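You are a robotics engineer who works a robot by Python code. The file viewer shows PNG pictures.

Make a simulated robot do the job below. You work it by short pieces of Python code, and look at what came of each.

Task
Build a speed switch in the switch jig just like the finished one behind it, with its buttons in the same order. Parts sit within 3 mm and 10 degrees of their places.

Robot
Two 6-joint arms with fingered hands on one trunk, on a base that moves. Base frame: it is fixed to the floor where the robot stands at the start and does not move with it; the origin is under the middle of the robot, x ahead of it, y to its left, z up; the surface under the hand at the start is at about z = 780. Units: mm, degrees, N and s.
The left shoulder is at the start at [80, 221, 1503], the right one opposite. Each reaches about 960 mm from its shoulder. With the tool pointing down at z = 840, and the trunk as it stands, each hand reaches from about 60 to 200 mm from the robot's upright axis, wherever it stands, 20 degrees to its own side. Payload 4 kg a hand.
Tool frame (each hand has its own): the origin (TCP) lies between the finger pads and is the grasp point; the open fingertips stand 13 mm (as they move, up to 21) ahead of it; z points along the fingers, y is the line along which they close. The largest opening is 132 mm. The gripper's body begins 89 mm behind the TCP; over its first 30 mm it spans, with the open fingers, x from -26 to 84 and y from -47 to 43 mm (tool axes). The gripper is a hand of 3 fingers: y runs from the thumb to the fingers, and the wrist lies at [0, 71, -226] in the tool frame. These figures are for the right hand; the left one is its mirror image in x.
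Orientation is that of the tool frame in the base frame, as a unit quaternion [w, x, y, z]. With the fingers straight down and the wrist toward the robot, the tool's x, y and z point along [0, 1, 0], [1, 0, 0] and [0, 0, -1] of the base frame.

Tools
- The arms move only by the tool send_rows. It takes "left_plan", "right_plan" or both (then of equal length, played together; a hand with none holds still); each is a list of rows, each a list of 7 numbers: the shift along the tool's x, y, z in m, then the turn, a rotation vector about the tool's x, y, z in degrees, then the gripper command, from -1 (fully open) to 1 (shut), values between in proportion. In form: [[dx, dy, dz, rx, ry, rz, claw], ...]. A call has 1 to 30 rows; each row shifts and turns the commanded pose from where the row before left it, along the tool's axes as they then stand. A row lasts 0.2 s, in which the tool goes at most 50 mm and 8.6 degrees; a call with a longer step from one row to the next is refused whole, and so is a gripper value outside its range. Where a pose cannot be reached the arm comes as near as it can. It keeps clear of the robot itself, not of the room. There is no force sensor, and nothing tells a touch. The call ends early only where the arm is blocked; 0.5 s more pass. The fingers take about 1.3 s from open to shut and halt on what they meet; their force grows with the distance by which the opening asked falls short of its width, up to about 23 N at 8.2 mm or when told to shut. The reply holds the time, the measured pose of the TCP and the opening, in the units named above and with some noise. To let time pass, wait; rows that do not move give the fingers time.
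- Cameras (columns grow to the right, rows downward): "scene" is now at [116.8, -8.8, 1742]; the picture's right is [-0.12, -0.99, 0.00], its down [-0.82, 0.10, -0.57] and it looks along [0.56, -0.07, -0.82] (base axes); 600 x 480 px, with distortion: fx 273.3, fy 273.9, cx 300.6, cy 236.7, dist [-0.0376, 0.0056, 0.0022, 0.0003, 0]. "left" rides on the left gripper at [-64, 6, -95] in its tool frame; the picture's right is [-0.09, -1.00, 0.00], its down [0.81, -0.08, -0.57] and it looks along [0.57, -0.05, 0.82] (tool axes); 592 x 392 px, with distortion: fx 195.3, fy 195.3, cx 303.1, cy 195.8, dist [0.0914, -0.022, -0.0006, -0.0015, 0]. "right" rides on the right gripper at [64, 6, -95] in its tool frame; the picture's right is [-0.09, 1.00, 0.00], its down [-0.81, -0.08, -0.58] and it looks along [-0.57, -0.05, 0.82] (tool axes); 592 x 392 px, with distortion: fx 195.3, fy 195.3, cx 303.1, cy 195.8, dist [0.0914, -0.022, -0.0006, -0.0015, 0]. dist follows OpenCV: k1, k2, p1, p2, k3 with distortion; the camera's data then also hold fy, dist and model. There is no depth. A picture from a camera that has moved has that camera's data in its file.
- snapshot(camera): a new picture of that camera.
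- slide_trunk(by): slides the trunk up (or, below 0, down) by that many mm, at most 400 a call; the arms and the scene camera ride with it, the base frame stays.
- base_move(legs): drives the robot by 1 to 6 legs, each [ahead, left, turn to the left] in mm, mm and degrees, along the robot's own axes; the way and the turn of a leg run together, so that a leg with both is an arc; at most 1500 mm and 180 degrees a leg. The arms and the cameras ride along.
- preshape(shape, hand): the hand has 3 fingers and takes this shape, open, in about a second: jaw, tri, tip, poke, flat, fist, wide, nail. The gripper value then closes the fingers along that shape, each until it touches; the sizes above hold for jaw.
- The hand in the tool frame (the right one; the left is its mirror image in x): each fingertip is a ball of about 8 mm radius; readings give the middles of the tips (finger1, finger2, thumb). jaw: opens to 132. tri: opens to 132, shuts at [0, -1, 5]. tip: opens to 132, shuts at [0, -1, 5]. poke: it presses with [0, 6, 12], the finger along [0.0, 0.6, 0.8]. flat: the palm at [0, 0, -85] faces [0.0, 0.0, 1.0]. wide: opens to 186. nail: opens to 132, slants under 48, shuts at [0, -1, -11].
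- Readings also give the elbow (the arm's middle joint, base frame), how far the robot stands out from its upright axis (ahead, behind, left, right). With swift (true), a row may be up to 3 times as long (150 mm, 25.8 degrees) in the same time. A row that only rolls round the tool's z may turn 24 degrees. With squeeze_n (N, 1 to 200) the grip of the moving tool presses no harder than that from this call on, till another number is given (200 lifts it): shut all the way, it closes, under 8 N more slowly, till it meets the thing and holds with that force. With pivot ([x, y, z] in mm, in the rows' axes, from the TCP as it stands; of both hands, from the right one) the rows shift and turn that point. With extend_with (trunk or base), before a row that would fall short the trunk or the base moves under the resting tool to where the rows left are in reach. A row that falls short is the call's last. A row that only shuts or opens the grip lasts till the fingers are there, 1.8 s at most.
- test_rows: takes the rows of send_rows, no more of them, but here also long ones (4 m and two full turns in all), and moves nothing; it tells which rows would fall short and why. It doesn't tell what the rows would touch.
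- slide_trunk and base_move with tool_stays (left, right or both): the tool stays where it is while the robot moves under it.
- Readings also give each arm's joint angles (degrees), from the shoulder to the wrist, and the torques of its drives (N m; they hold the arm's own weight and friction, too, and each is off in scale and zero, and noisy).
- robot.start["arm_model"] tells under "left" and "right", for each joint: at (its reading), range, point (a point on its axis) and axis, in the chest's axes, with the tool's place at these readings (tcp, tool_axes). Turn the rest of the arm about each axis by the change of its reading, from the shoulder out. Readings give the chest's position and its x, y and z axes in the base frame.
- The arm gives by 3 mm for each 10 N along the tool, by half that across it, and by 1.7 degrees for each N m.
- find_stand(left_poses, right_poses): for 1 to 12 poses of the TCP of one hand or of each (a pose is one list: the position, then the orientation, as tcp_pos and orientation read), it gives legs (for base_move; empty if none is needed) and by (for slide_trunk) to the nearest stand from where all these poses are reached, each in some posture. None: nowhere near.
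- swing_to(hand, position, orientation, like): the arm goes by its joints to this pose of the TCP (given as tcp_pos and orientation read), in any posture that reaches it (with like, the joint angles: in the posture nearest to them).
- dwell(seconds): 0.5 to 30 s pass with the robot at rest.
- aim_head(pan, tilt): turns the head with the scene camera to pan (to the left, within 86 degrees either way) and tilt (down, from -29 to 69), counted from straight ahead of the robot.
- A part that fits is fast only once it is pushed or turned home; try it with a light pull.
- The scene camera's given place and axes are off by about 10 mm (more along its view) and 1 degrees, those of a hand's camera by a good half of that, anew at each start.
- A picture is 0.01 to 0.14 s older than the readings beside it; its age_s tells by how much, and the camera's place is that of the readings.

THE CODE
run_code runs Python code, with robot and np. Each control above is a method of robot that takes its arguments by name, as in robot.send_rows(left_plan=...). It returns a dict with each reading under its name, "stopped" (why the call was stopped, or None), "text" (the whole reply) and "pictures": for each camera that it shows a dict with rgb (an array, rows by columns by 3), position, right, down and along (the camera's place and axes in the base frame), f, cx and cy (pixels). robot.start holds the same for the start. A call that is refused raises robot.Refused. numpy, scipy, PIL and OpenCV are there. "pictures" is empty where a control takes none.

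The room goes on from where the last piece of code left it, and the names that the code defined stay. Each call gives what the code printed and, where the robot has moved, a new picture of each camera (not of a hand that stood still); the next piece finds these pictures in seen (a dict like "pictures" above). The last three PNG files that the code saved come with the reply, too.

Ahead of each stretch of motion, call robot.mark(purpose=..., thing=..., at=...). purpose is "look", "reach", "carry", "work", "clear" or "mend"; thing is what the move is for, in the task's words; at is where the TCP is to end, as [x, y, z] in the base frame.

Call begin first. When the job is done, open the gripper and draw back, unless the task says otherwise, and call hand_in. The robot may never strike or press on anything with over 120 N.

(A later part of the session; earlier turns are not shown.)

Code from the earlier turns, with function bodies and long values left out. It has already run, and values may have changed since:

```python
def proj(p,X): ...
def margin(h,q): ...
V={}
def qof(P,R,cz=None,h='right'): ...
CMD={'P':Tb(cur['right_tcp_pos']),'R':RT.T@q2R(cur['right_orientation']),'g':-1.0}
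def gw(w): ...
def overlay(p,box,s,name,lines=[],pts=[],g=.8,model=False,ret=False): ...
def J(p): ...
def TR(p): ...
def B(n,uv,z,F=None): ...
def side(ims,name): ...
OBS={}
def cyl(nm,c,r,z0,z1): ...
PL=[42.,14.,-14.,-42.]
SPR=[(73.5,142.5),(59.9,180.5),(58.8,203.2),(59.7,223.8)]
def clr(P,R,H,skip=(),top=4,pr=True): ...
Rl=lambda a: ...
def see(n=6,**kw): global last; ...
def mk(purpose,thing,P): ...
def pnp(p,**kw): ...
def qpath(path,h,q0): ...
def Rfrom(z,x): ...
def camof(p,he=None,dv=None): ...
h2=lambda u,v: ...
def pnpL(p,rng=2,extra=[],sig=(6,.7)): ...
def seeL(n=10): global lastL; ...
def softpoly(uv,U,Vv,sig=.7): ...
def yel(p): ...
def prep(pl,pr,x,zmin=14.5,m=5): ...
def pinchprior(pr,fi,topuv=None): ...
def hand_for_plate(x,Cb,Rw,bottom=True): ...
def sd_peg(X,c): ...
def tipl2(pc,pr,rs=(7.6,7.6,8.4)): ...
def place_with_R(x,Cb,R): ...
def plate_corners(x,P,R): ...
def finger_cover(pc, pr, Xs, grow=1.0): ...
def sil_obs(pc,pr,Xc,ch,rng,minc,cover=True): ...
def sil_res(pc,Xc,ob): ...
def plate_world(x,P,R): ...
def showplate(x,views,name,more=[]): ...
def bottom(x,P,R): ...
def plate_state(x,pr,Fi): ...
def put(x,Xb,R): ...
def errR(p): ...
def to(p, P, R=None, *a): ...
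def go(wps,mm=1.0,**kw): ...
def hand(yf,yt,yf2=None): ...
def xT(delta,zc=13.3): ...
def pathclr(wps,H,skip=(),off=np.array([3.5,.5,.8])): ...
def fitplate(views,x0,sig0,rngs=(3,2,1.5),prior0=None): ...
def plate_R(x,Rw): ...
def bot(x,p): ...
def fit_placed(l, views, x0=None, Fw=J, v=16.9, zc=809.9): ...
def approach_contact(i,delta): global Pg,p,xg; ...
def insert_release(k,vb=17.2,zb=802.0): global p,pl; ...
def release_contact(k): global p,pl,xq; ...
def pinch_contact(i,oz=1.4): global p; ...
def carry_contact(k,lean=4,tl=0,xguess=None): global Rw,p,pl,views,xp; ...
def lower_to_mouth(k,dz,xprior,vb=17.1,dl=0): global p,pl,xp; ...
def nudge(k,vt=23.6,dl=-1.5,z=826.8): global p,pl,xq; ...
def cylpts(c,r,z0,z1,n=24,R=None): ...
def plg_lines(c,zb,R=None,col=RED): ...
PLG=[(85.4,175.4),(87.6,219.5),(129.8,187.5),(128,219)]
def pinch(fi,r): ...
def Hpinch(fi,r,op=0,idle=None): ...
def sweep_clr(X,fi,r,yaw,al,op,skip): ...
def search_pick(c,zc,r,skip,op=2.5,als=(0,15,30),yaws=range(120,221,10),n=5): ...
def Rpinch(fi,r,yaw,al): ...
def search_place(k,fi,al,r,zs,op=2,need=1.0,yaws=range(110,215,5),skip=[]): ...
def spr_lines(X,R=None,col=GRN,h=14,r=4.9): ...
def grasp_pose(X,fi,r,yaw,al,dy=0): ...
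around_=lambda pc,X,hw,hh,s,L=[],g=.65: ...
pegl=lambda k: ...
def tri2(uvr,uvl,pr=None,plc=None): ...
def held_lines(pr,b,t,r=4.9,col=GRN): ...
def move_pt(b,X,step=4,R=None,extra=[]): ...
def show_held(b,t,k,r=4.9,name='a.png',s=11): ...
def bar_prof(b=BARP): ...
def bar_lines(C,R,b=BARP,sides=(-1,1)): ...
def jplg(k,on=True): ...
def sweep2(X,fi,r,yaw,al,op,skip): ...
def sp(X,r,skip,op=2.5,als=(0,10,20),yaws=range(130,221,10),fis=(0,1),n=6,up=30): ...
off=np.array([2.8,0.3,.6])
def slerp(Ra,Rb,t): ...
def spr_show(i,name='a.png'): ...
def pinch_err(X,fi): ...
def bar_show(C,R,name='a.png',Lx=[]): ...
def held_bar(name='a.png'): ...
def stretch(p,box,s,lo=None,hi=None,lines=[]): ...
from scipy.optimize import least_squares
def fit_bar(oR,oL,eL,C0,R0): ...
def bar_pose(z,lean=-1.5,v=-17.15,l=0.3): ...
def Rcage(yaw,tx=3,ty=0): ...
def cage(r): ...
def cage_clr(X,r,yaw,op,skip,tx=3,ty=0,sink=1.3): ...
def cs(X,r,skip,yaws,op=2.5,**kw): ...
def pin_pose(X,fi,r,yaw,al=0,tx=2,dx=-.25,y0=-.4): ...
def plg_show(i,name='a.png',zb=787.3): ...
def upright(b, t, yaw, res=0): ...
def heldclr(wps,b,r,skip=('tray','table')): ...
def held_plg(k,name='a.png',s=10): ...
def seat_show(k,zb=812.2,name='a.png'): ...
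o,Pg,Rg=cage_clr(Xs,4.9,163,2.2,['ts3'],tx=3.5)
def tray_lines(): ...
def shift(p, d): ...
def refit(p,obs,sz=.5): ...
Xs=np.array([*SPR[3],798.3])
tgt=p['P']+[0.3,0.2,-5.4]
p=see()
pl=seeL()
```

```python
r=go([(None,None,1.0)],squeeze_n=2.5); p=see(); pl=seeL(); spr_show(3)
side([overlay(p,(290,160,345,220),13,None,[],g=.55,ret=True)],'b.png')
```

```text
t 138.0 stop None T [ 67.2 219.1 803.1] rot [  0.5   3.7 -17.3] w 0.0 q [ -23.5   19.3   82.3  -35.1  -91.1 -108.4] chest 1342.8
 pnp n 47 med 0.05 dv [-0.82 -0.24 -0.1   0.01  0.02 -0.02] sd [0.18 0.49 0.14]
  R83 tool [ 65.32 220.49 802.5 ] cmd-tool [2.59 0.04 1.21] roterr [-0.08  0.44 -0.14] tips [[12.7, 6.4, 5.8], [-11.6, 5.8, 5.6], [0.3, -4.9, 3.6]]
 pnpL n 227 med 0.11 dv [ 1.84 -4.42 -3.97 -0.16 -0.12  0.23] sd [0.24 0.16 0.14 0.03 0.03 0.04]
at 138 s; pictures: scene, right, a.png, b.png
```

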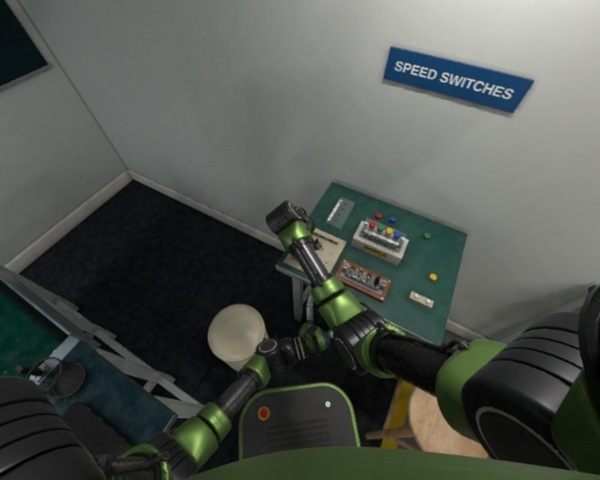

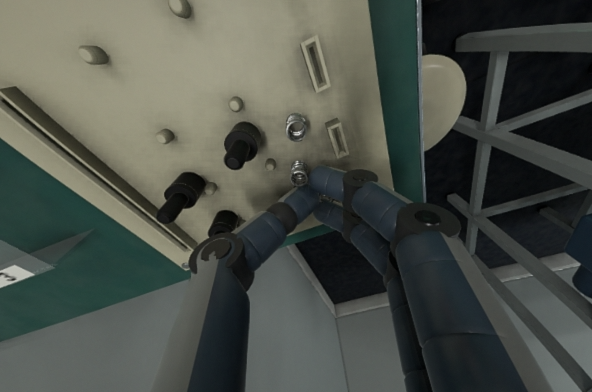

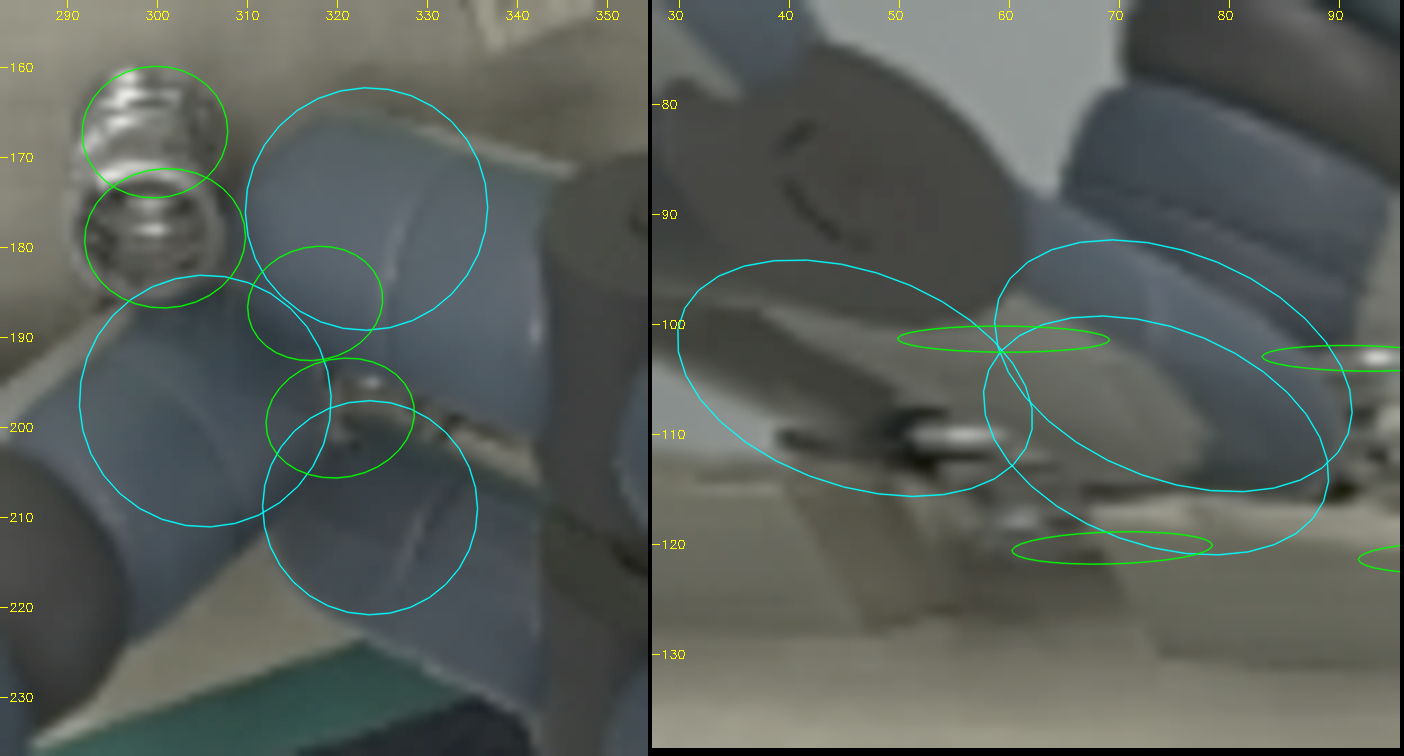

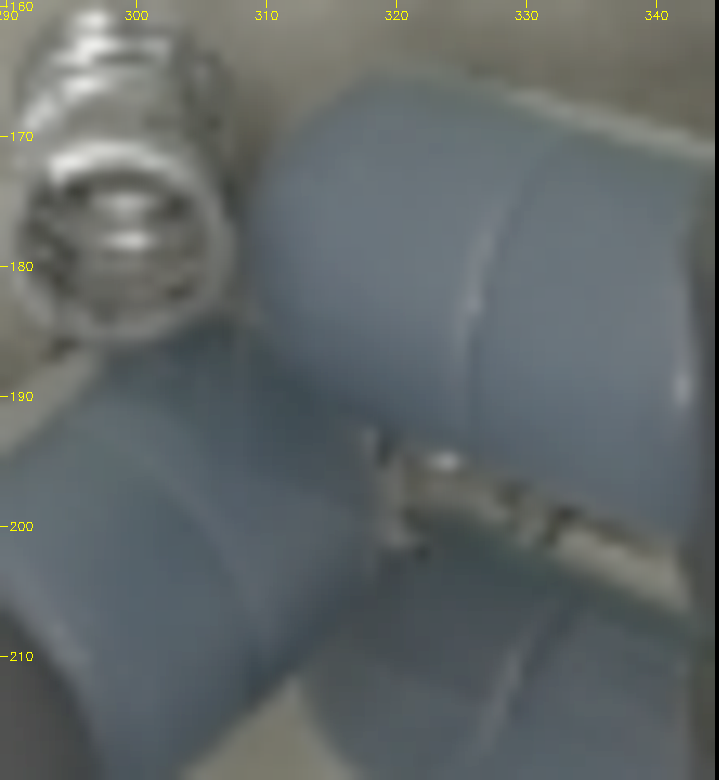

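```python
sb=np.array([0,6.5,15.3]); stp=np.array([0,7,1.5]); OBS.pop('ts3')
mk('carry','spring',J([0,-14,820])-Rcage(175)@sb)
P0=CMD['P'].copy()
r=go([(P0+[0,0,6],None,None,6),(P0+[0,0,20],None,None,14)]); p=see(); pl=seeL()
L=held_lines(p,sb,stp); c=p['P']+p['R']@sb
side([around_(p,c+[0,0,5],30,34,11,L),around_(pl,c,40,40,9,L)],'a.png')
```

```text
t 139.0 stop None T [ 68.4 219.3 823.6] rot [  0.5   3.7 -17.3] w 0.0 q [ -23.4   19.7   85.2  -35.2  -93.7 -110.3] chest 1342.8
 pnp n 58 med 0.03 dv [-0.84 -0.59  0.2  -0.01  0.02 -0.01] sd [0.2  0.21 0.14]
  R84 tool [ 65.99 219.82 822.98] cmd-tool [1.92 0.71 0.74] roterr [-0.1   0.45 -0.2 ] tips [[12.7, 6.4, 5.8], [-11.6, 5.8, 5.6], [0.3, -4.9, 3.6]]
 pnpL n 234 med 0.11 dv [ 1.82 -4.44 -3.97 -0.15 -0.13  0.22] sd [0.23 0.16 0.14 0.02 0.03 0.04]
at 139 s; pictures: scene, right, a.png
```

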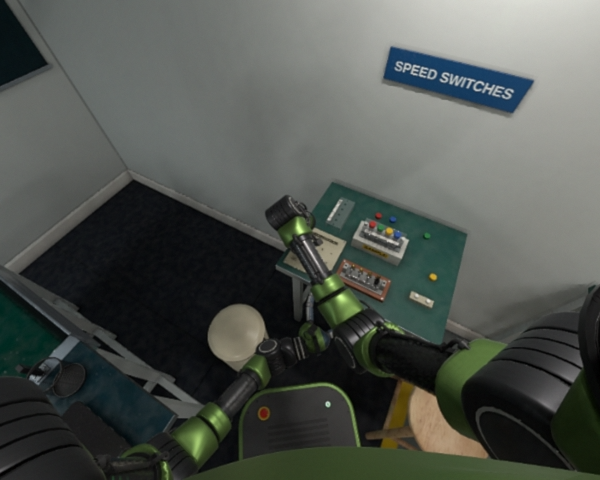

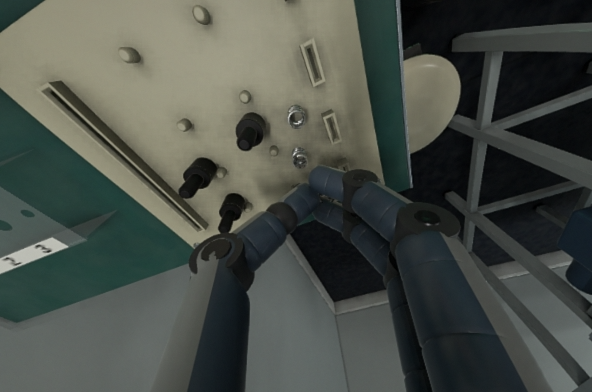

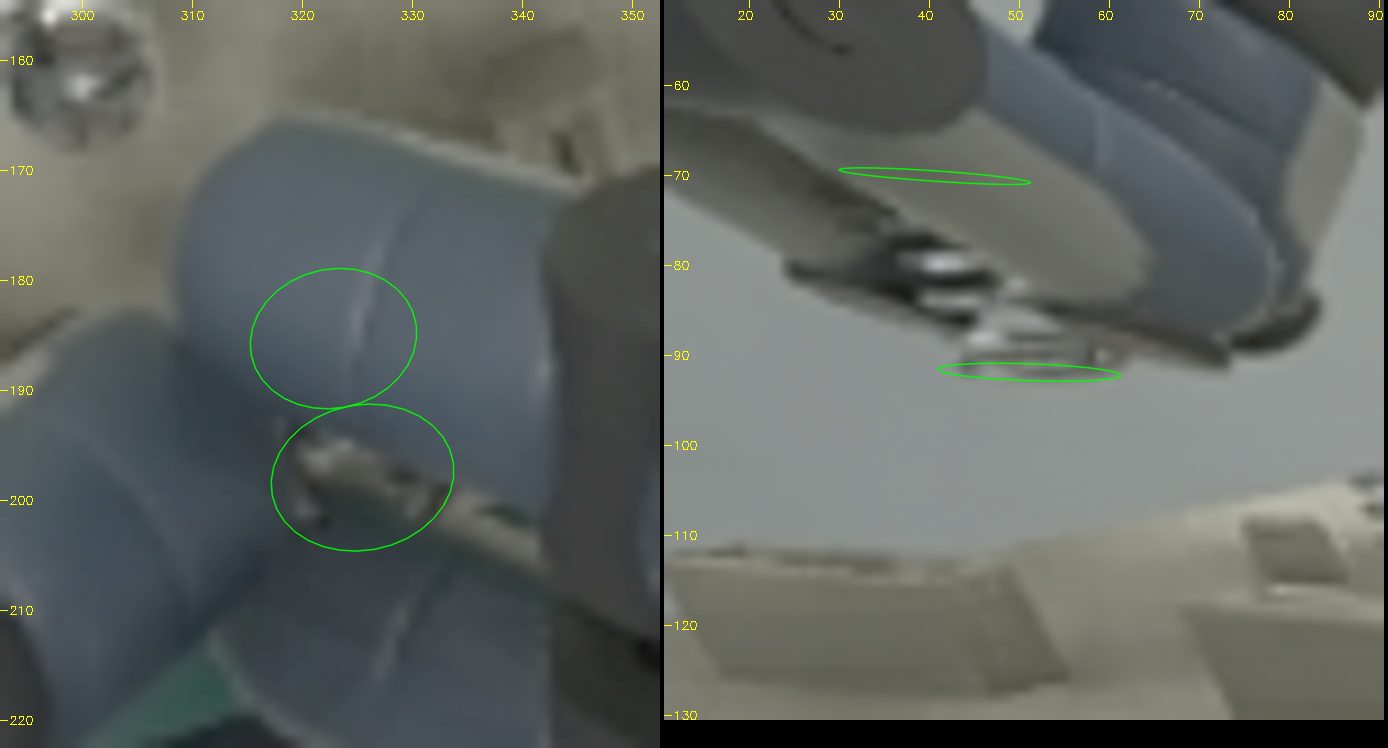

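```python
obsS=[(dict(camof(pl)),np.array([52.5,91.0]),p['P'].copy(),p['R'].copy())]
def deep(k,yaw,tx,ty,ax=np.array([0,7.2,5.0]),need=.3):
    R=Rcage(yaw,tx,ty); H=np.r_[hand(6.1,-4.9),hand(9.5,-9.5),hand(13,-13.3)]; best=None
    for z in np.arange(834,815,-.5):
        P=J([0,PL[k],z])-R@ax; Xs=P+H[:,:3]@R.T
        o=sorted((round(float((f(Xs)-H[:,3]).min()),1),kk) for kk,f in OBS.items() if kk!='peg%d'%k)
        if o[0][0]<need: break
        best=(z,round(min(margin('right',qof(P,R)),margin('right',qof(P+[0,0,15],R)))),o[:2])
    return best
for k in (2,1):
  for yaw in (115,120,125,130,135,140,150):
    print(k,yaw,[deep(k,yaw,tx,ty)[:2] for tx,ty in ((3.5,0),(3.5,5),(3.5,-5),(-2,0),(9,0),(-2,5),(-2,-5))], deep(k,yaw,3.5,0)[2])
```

```text
Traceback (most recent call last):
  File "code136", line 12, in <module>
    print(k,yaw,[deep(k,yaw,tx,ty)[:2] for tx,ty in ((3.5,0),(3.5,5),(3.5,-5),(-2,0),(9,0),(-2,5),(-2,-5))], deep(k,yaw,3.5,0)[2])
                 ~~~~~~~~~~~~~~~~~^^^^
TypeError: 'NoneType' object is not subscriptable
at 139 s; pictures: none, as the robot has not moved
```

```python
for k in (2,1):
  for yaw in (115,120,125,130,135,140,150):
    o=[deep(k,yaw,tx,ty) for tx,ty in ((3.5,0),(3.5,5),(3.5,-5),(-2,0),(9,0),(-2,5),(-2,-5))]
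    print(k,yaw,[(float(x[0]),x[1]) if x else None for x in o], o[0][2] if o[0] else None)
```

```text
2 115 [None, None, None, None, None, None, None] None
2 120 [(832.0, 1), (831.5, -2), (834.0, 5), (830.0, 1), (833.5, 1), (829.5, -2), (831.0, 5)] [(0.5, 'jpb3'), (1.3, 'jps3')]
2 125 [(828.5, 5), (829.5, 1), (828.5, 8), (828.0, 5), (830.5, 4), (829.0, 1), (827.0, 8)] [(0.4, 'c3'), (0.6, 'c2')]
2 130 [(828.0, 8), (828.5, 4), (828.0, 11), (827.5, 8), (830.0, 7), (828.5, 5), (826.5, 12)] [(0.3, 'c3'), (0.7, 'c2')]
2 135 [(828.0, 10), (828.0, 7), (828.0, 14), (826.5, 11), (829.5, 9), (827.5, 8), (826.0, 15)] [(0.5, 'c2'), (1.0, 'c3')]
2 140 [(829.5, 13), (829.5, 9), (829.5, 17), (828.0, 14), (831.0, 11), (828.0, 11), (827.5, 18)] [(0.6, 'c2'), (2.9, 'c3')]
2 150 [(831.0, 18), (831.0, 14), (831.0, 22), (829.5, 20), (832.5, 16), (829.5, 16), (829.0, 24)] [(0.6, 'c2'), (3.7, 'jpb3')]
1 115 [(829.0, -3), (830.0, -5), (828.0, 1), (829.0, -3), (829.0, -2), (830.0, -6), (827.5, 0)] [(0.5, 'c1'), (1.6, 'c2')]
1 120 [(828.5, 0), (829.5, -3), (828.0, 4), (828.5, 0), (830.0, 1), (829.5, -3), (827.5, 3)] [(0.3, 'c1'), (0.6, 'c2')]
1 125 [(828.5, 3), (829.5, 0), (828.5, 6), (828.0, 3), (830.5, 3), (829.0, 0), (827.0, 6)] [(0.4, 'c2'), (0.6, 'c1')]
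1 130 [(828.0, 6), (828.5, 3), (828.0, 9), (827.5, 6), (830.0, 5), (828.5, 3), (826.5, 10)] [(0.3, 'c2'), (0.7, 'c1')]
1 135 [(828.0, 9), (828.0, 6), (828.0, 12), (826.5, 9), (829.5, 8), (827.5, 6), (826.0, 13)] [(0.5, 'c1'), (1.0, 'c2')]
1 140 [(829.5, 11), (829.5, 8), (829.5, 15), (828.0, 12), (831.0, 10), (828.0, 9), (827.5, 16)] [(0.6, 'c1'), (2.9, 'c2')]
1 150 [(831.0, 16), (831.0, 13), (831.0, 20), (829.5, 18), (832.5, 14), (829.5, 15), (829.0, 22)] [(0.6, 'c1'), (6.2, 'c2')]
at 139 s; pictures: none, as the robot has not moved
```

```python
P0=CMD['P'].copy()
r=go([(P0+[0,-2,3],None,gw(5),5),(P0+[0,-5,6],None,gw(12),5)]); p=see(); pl=seeL()
sb=np.array([0,15.5,15.3]); stp=np.array([0,15.5,1.5])
L=held_lines(p,sb,stp); c=p['P']+p['R']@sb
side([around_(p,c+[0,0,5],30,34,11,L),around_(pl,c,36,36,11,L)],'a.png')
```

```text
t 139.9 stop None T [ 67.8 215.8 828.7] rot [  0.5   3.7 -17.3] w 11.9 q [ -23.2   19.2   86.9  -35.2  -94.6 -111.1] chest 1342.8
 pnp n 65 med 0.03 dv [-1.26 -0.91  0.1  -0.02  0.04 -0.02] sd [0.2  0.21 0.14]
  R85 tool [ 65.25 215.53 828.79] cmd-tool [ 2.67 -0.    0.93] roterr [-0.06  0.59 -0.18] tips [[12.2, 14.3, 5.0], [-11.6, 16.2, 5.7], [-0.2, -15.2, 4.0]]
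 pnpL n 233 med 0.11 dv [ 1.87 -4.38 -4.   -0.15 -0.12  0.22] sd [0.23 0.16 0.14 0.02 0.03 0.04]
at 140 s; pictures: scene, right, a.png
```

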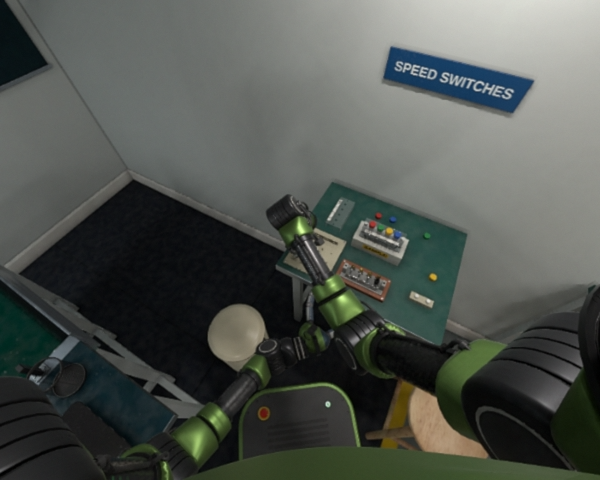

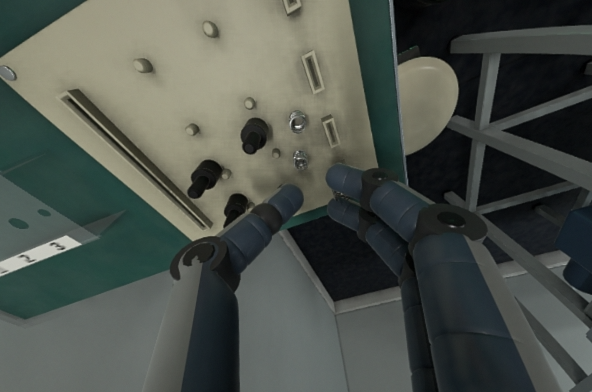

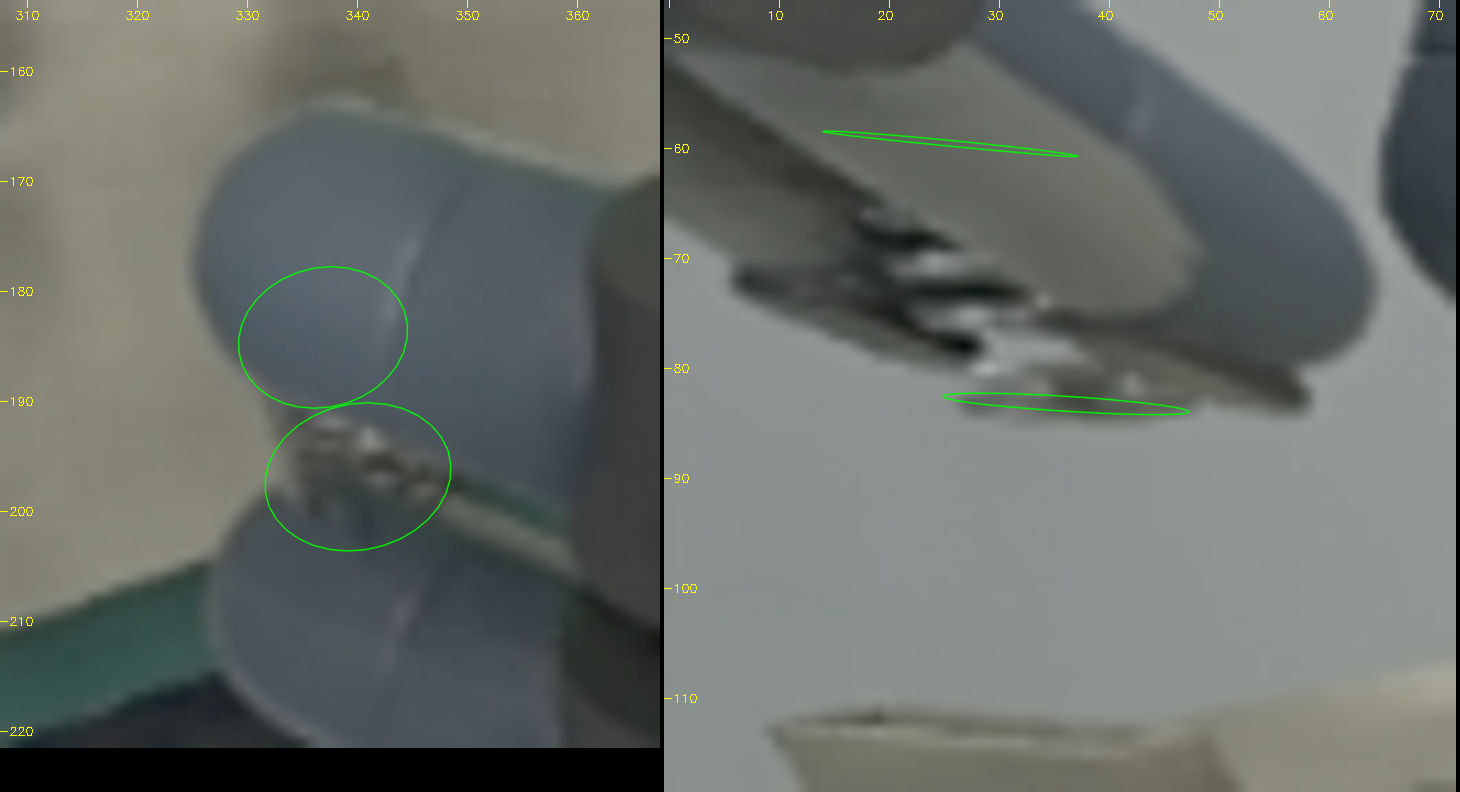

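```python
sb=np.array([0,15.7,15.5]); stp=np.array([0,16.2,1.5])
Rp=upright(sb,stp,179.5); Pp=J([0,-14,811.5])-Rp@sb; print(Pp,Rp[:,2]); 
for w in (15,19,23,25): clr(Pp,Rp,hand(w,-w),skip=['peg2'],top=5)
mk('carry','spring',Pp)
P0=CMD['P'].copy(); R0=CMD['R']
wps=[(P0+[2,-10,12],None,None,16),(P0+[8,-42,25],slerp(R0,Rp,.25),None,36),(Pp+off+[0,40,30],Rp,None,45),(Pp+off+[0,10,27],Rp,None,30),(Pp+off+[0,0.5,17],Rp,None,14)]
pathclr(wps,hand(15,-15)); heldclr(wps,sb,5)
r=go(wps); p=see(); pl=seeL(); show_held(sb,stp,2)
```

```text
[ 92.71 -16.11 826.43] [-0.04  0.   -1.  ]
[(1.1, 'jpb3', 'f1:1'), (4.5, 'c2', 'th:0'), (4.6, 'jps3', 'f1:2'), (5.5, 'peg1', 'f2:0'), (5.5, 'peg3', 'f1:0')]
[(1.5, 'jpb3', 'f1:0'), (5.4, 'jps3', 'f1:1'), (5.7, 'jbar', 'f2:2'), (5.8, 'peg1', 'f2:0'), (5.8, 'peg3', 'f1:0')]
[(2.6, 'jpb3', 'f1:0'), (3.1, 'jbar', 'f2:1'), (6.7, 'jps3', 'f1:0'), (6.9, 'peg1', 'f2:0'), (6.9, 'peg3', 'f1:0')]
[(1.8, 'jbar', 'f2:0'), (3.5, 'jpb3', 'f1:0'), (7.5, 'jps3', 'f1:0'), (7.8, 'peg1', 'f2:0'), (7.8, 'peg3', 'f1:0')]
clear [19.3, 21.5, 35.0, 22.6, 15.0, 20.3, 20.1, 14.9, 4.9] margin [20, 20, 22, 25, 27, 26, 24, 23, 22]
held [26.1, 28.2, 40.6, 30.5, 11.6, 18.6, 16.1, 15.2, 5.7]
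t 142.4 stop None T [ 95.3 -15.5 844.1] rot [-0.1  2.3 -0.2] w 10.8 q [   2.9   -4.7  119.1  -19.5  -81.7 -150.5] chest 1342.2
 pnp n 275 med 0.13 dv [-0.89 -0.25 -0.61  0.02 -0.04  0.08] sd [0.15 0.07 0.08]
  R86 tool [ 94.74 -14.08 844.32] cmd-tool [ 0.77 -1.23 -0.29] roterr [-0.12  0.08  0.28] tips [[11.5, 12.8, 4.8], [-12.4, 13.8, 5.3], [-0.2, -15.2, 4.0]]
 pnpL n 210 med 0.13 dv [ 1.91 -4.6  -4.05 -0.14 -0.11  0.2 ] sd [0.23 0.16 0.14 0.02 0.03 0.04]
foot [  1.99 -12.06 829.41]
at 142 s; pictures: scene, right, a.png
```

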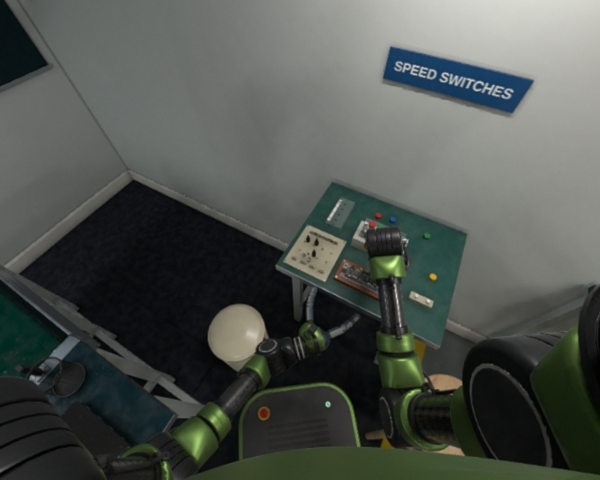

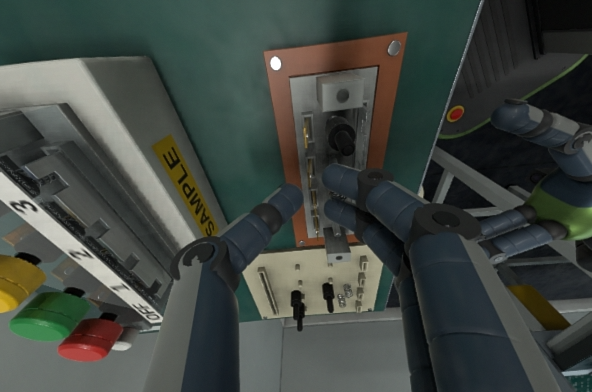

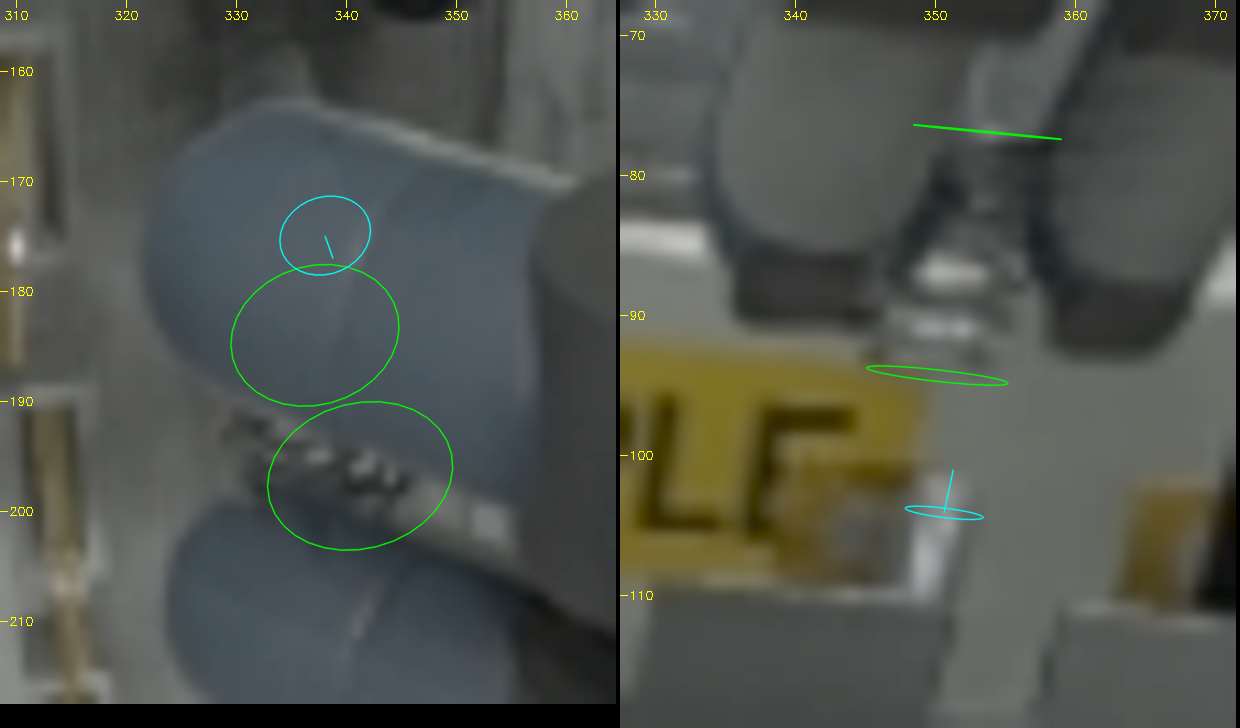

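```python
sb=np.array([0.3,13.8,15.0]); stp=np.array([0.1,14.3,1.5])
r=go([to(p,J([0.2,-13.8,825.8])-p['R']@sb,p['R'],3)]); p=see(); pl=seeL(); show_held(sb,stp,2)
```

```text
t 143.6 stop None T [ 93.2 -18.2 838.8] rot [-0.1  2.1 -0.3] w 10.9 q [   2.8   -5.6  119.3  -19.7  -81.  -150.1] chest 1342.1
 pnp n 264 med 0.14 dv [-0.37  0.13  0.23  0.07 -0.08  0.03] sd [0.15 0.07 0.08]
  R87 tool [ 90.55 -16.07 839.97] cmd-tool [ 1.24 -0.66  0.02] roterr [-0.12  0.05  0.28] tips [[12.3, 13.6, 4.7], [-11.8, 14.1, 5.8], [-0.2, -15.2, 4.0]]
 pnpL n 210 med 0.13 dv [ 1.92 -4.66 -4.06 -0.14 -0.1   0.2 ] sd [0.23 0.16 0.14 0.02 0.03 0.04]
foot [ -0.25 -14.37 825.48]
at 144 s; pictures: scene, right, a.png
```

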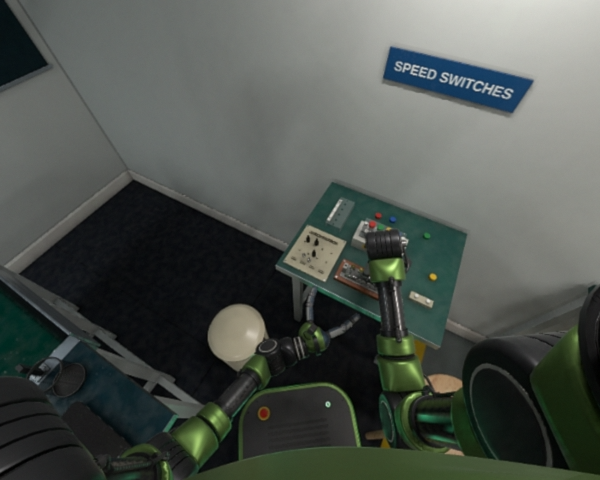

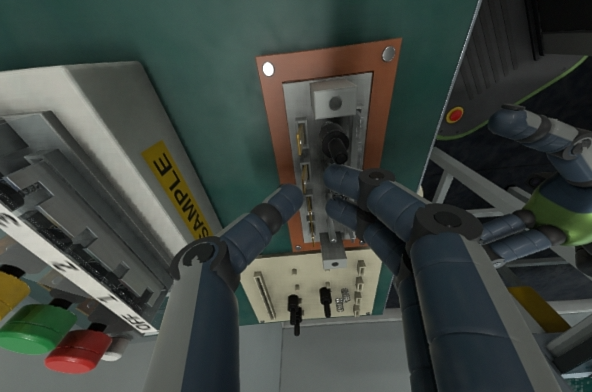

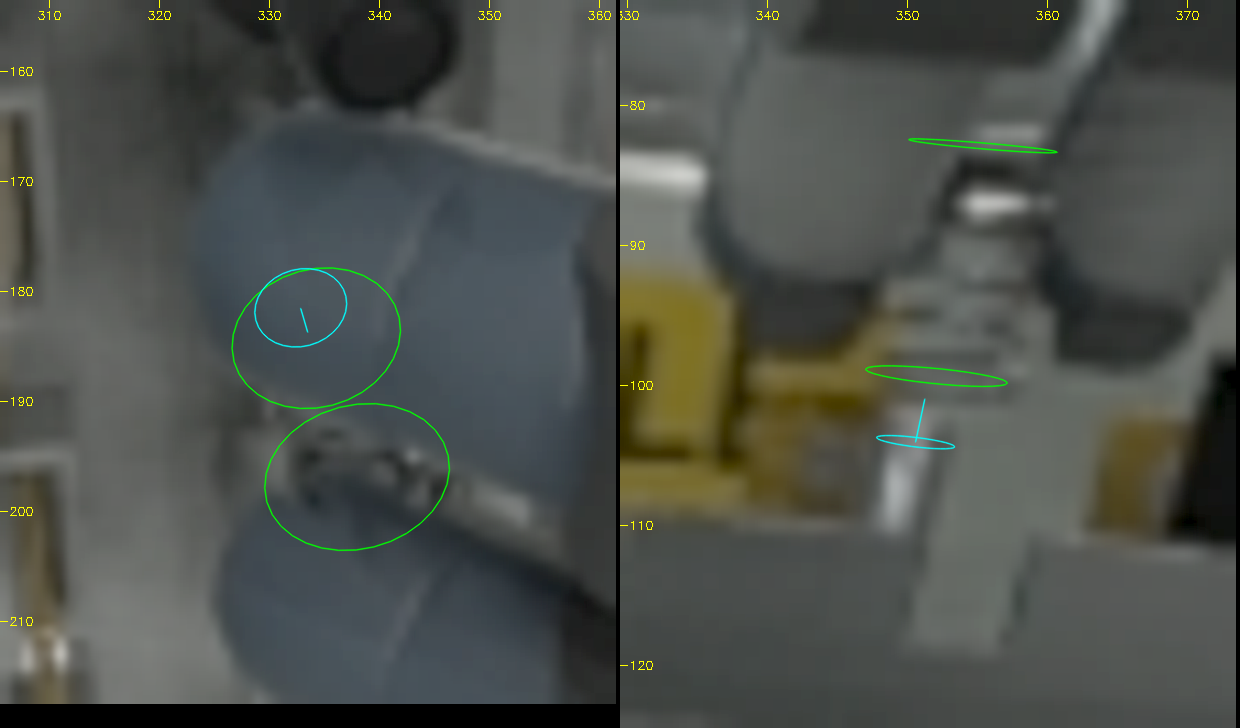

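```python
sb=np.array([0.6,14.5,15.3]); stp=np.array([0.3,15.0,1.5])
r=go([to(p,J([0.1,-13.9,824.6])-p['R']@sb,p['R'],3),to(p,J([0.1,-13.9,819.5])-p['R']@sb,p['R'],2.6)]); p=see(); pl=seeL(); show_held(sb,stp,2)
```

```text
t 144.6 stop None T [ 94.4 -17.4 833.5] rot [-0.   2.2 -0.3] w 11.2 q [   2.9   -5.7  118.3  -19.7  -79.9 -149.8] chest 1342.2
 pnp n 257 med 0.15 dv [ 0.48 -0.01  1.02  0.01 -0.08  0.08] sd [0.14 0.07 0.07]
  R88 tool [ 91.46 -15.85 833.77] cmd-tool [ 1.39 -0.11  0.5 ] roterr [-0.1   0.01  0.25] tips [[12.3, 13.6, 4.7], [-11.8, 14.3, 5.0], [-0.2, -15.2, 4.0]]
 pnpL n 211 med 0.14 dv [ 1.93 -4.7  -4.01 -0.13 -0.11  0.2 ] sd [0.23 0.16 0.14 0.02 0.03 0.04]
foot [ -0.04 -14.44 819.  ]
at 145 s; pictures: scene, right, a.png
```

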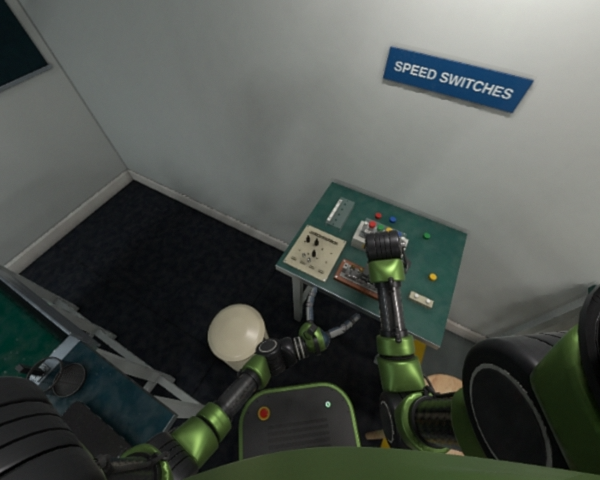

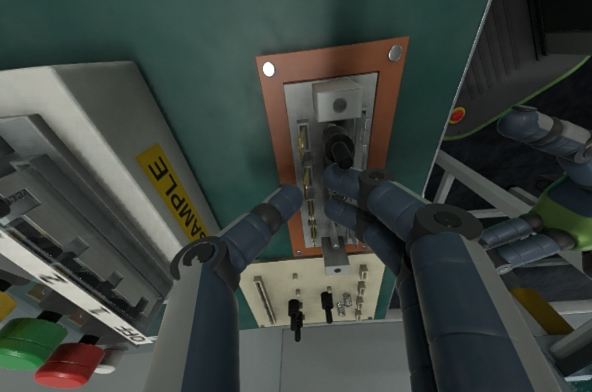

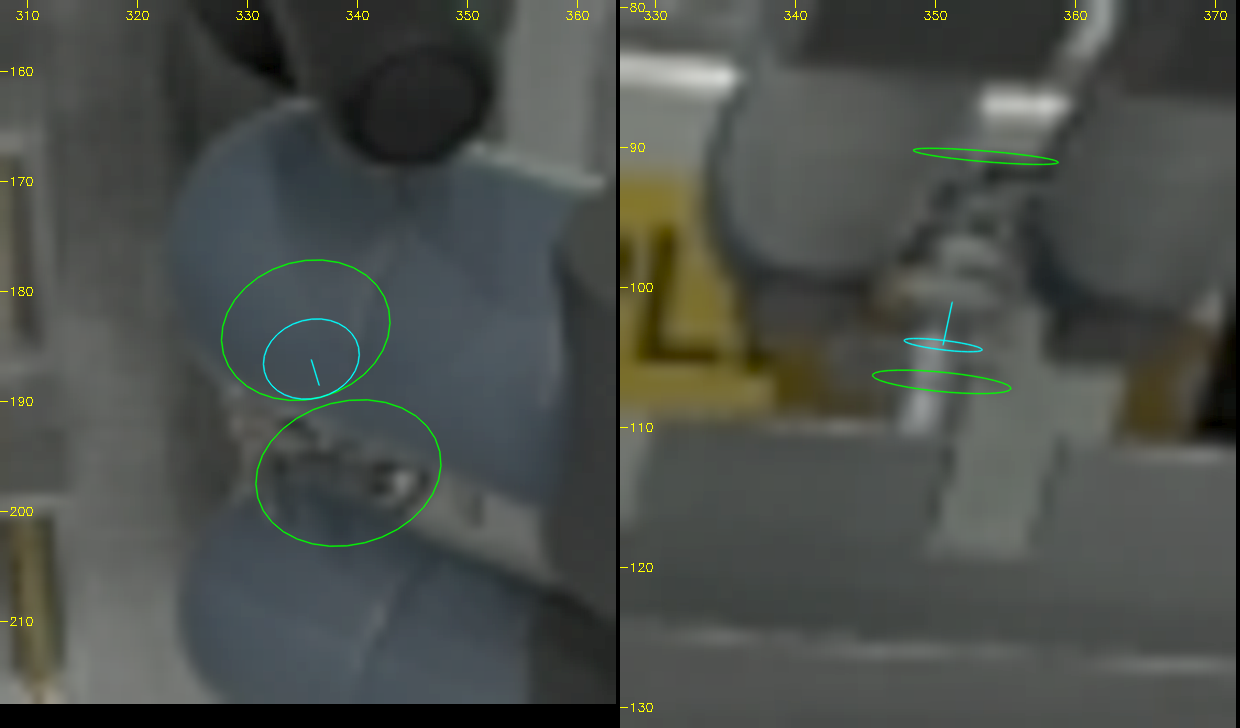

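```python
r=go([to(p,J([0.1,-13.8,811.5])-p['R']@sb,p['R'],3.8)]); p=see(); pl=seeL(); show_held(sb,stp,2)
for w in (14.2,18,22.5): clr(p['P'],p['R'],hand(w,-w-.5),skip=['peg2'],top=4)
```

```text
t 145.3 stop None T [ 92.4 -16.3 827.9] rot [-0.   2.2 -0.3] w 10.4 q [   2.6   -6.   117.5  -19.9  -79.  -149.2] chest 1342.2
 pnp n 254 med 0.16 dv [ 0.68 -0.49  0.36  0.05 -0.11  0.04] sd [0.13 0.07 0.07]
  R89 tool [ 90.74 -14.79 827.21] cmd-tool [ 2.26 -0.53 -0.43] roterr [-0.13  0.06  0.25] tips [[12.3, 13.6, 4.7], [-12.1, 14.1, 6.0], [-0.2, -15.2, 4.0]]
 pnpL n 208 med 0.13 dv [ 1.95 -4.72 -4.04 -0.13 -0.1   0.21] sd [0.23 0.16 0.14 0.02 0.03 0.04]
foot [ -0.79 -13.4  812.45]
[(2.2, 'c2', 'th:0'), (2.4, 'jpb3', 'f1:1'), (4.3, 'peg1', 'f2:0'), (5.9, 'jps3', 'f1:1')]
[(2.8, 'jpb3', 'f1:0'), (4.9, 'peg1', 'f2:0'), (5.5, 'jbar', 'f2:1'), (6.0, 'c2', 'th:0')]
[(2.6, 'jbar', 'f2:0'), (4.3, 'jpb3', 'f1:0'), (6.6, 'peg1', 'f2:0'), (8.1, 'jps3', 'f1:0')]
at 145 s; pictures: scene, right, a.png
```

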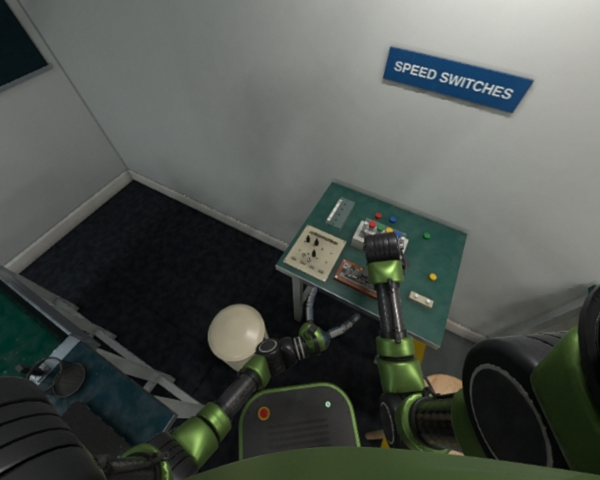

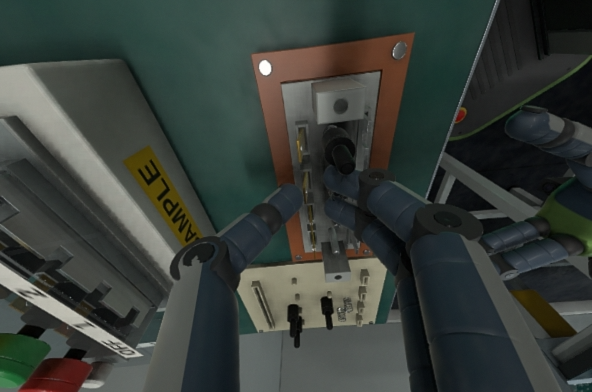

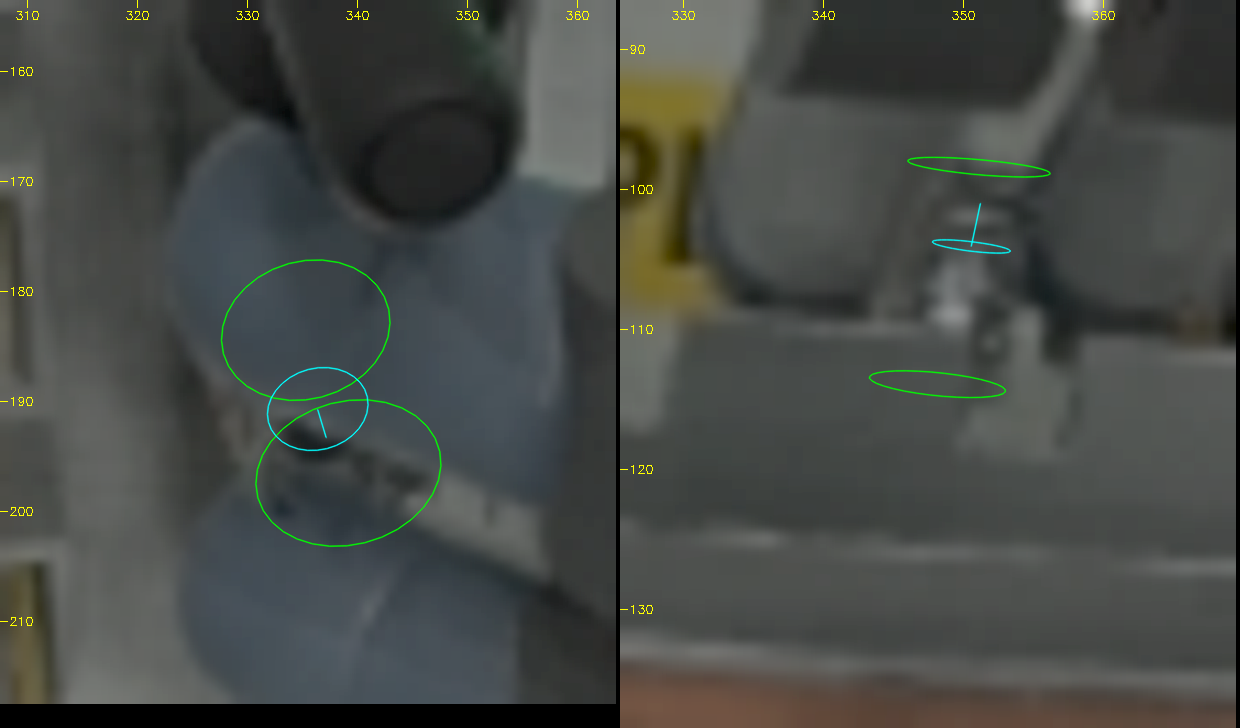

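```python
mk('clear','spring',CMD['P']+[0,0,30])
r=go([(None,None,gw(28))],squeeze_n=8); p=see(); pl=seeL()
L=spr_lines(J([0,-14,798.2]))
side([around_(p,J([0,-14,815]),34,40,9,L),around_(pl,J([0,-14,815]),26,30,12,L)],'a.png')
```

```text
t 146.6 stop None T [ 92.4 -16.1 827. ] rot [ 0.   2.1 -0.3] w 29.0 q [   2.6   -6.1  117.4  -19.9  -78.8 -149.2] chest 1342.1
 pnp n 302 med 0.16 dv [-0.34 -0.31 -0.3   0.06 -0.    0.1 ] sd [0.13 0.07 0.07]
  R90 tool [ 90.86 -14.99 826.45] cmd-tool [ 2.14 -0.33  0.32] roterr [-0.11  0.16  0.27] tips [[12.1, 21.8, 4.7], [-11.6, 23.0, 5.6], [0.2, -22.9, 3.8]]
 pnpL n 211 med 0.15 dv [ 1.96 -4.73 -4.04 -0.13 -0.1   0.21] sd [0.23 0.16 0.14 0.02 0.03 0.04]
at 147 s; pictures: scene, right, a.png
```

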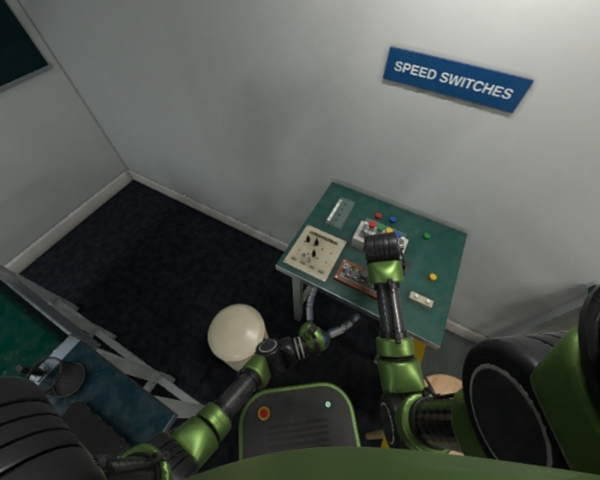

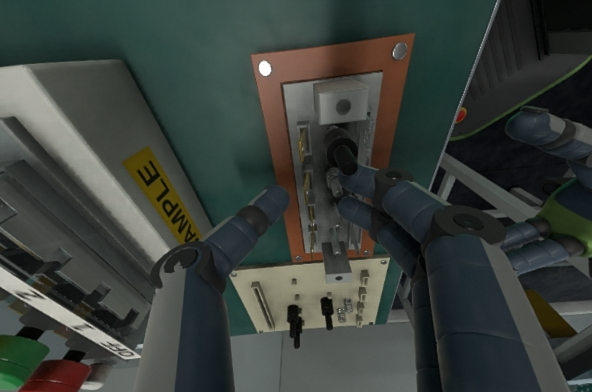

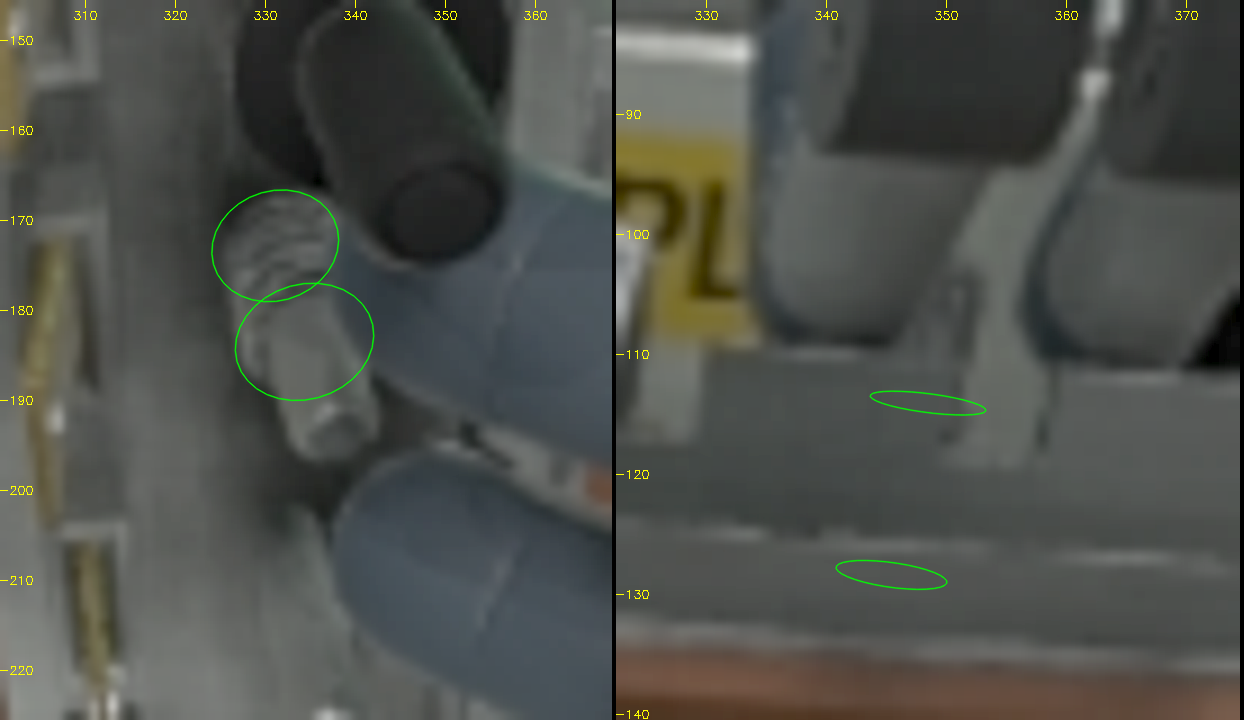

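```python
cyl('s2',J([0,PL[2],0])[:2],4.9,798,812.2)
SPR[2]=tuple(B('R85',(301.3,162.3),801.3)[:2]) if False else (67.7,204.3); cyl('ts2',SPR[2],4.9,787,801.3)
Xs=np.array([*PLG[0],813.0]); Pg,Rg=pin_pose(Xs,0,3.6,180); clr(Pg,Rg,Hpinch(0,3.6,2.5),skip=['tps0'],top=5)
P0=CMD['P'].copy(); R0=CMD['R']
mk('reach','plunger',Pg)
wps=[(P0+[0,0,8],None,None,8),(P0+[0,3,22],None,None,15),(P0+[0,28,30],Rg,gw(16),30),(Pg+off+[0,-45,36],Rg,gw(8.4),45),(Pg+off+[0,-10,27],Rg,None,37),(Pg+off+[0,0,15],Rg,None,16)]
pathclr(wps[:2],hand(22.5,-23)); pathclr(wps,hand(13,-13))
r=go(wps); p=see(); pl=seeL(); print(p['P']-Pg); plg_show(0); overlay(p,(200,90,400,260),5,'b.png',tray_lines(),g=.7)
```

```text
[(4.4, 'tpb0', 'th:0'), (6.1, 'ts2', 'f2:0'), (8.0, 'tps2', 'th:10'), (9.2, 'ts1', 'f1:0'), (13.3, 'tpega2', 'f2:0')]
clear [4.4, 10.1] margin [23, 22]
clear [1.8, 7.9, 21.8, 13.7, 18.3, 32.2, 14.0, 4.5] margin [23, 22, 24, 29, 28, 28, 29, 31]
t 149.0 stop None T [ 86.1 181.6 833.8] rot [-0.   2.2  0.2] w 9.9 q [ -18.8   14.    94.8  -29.9  -84.8 -130. ] chest 1343.4
 pnp n 89 med 0.06 dv [-0.53 -1.29  0.34  0.01  0.02  0.01] sd [0.22 0.15 0.09]
  R91 tool [ 84.78 183.03 833.24] cmd-tool [ 3.38 -1.2  -0.23] roterr [-0.15  0.25  0.28] tips [[11.9, 11.6, 5.1], [-12.0, 13.4, 5.3], [0.4, -11.8, 2.7]]
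 pnpL n 231 med 0.12 dv [ 1.93 -4.55 -3.98 -0.13 -0.11  0.23] sd [0.23 0.17 0.14 0.03 0.03 0.04]
[-0.58  1.5  15.83]
at 149 s; pictures: scene, right, a.png, b.png
```

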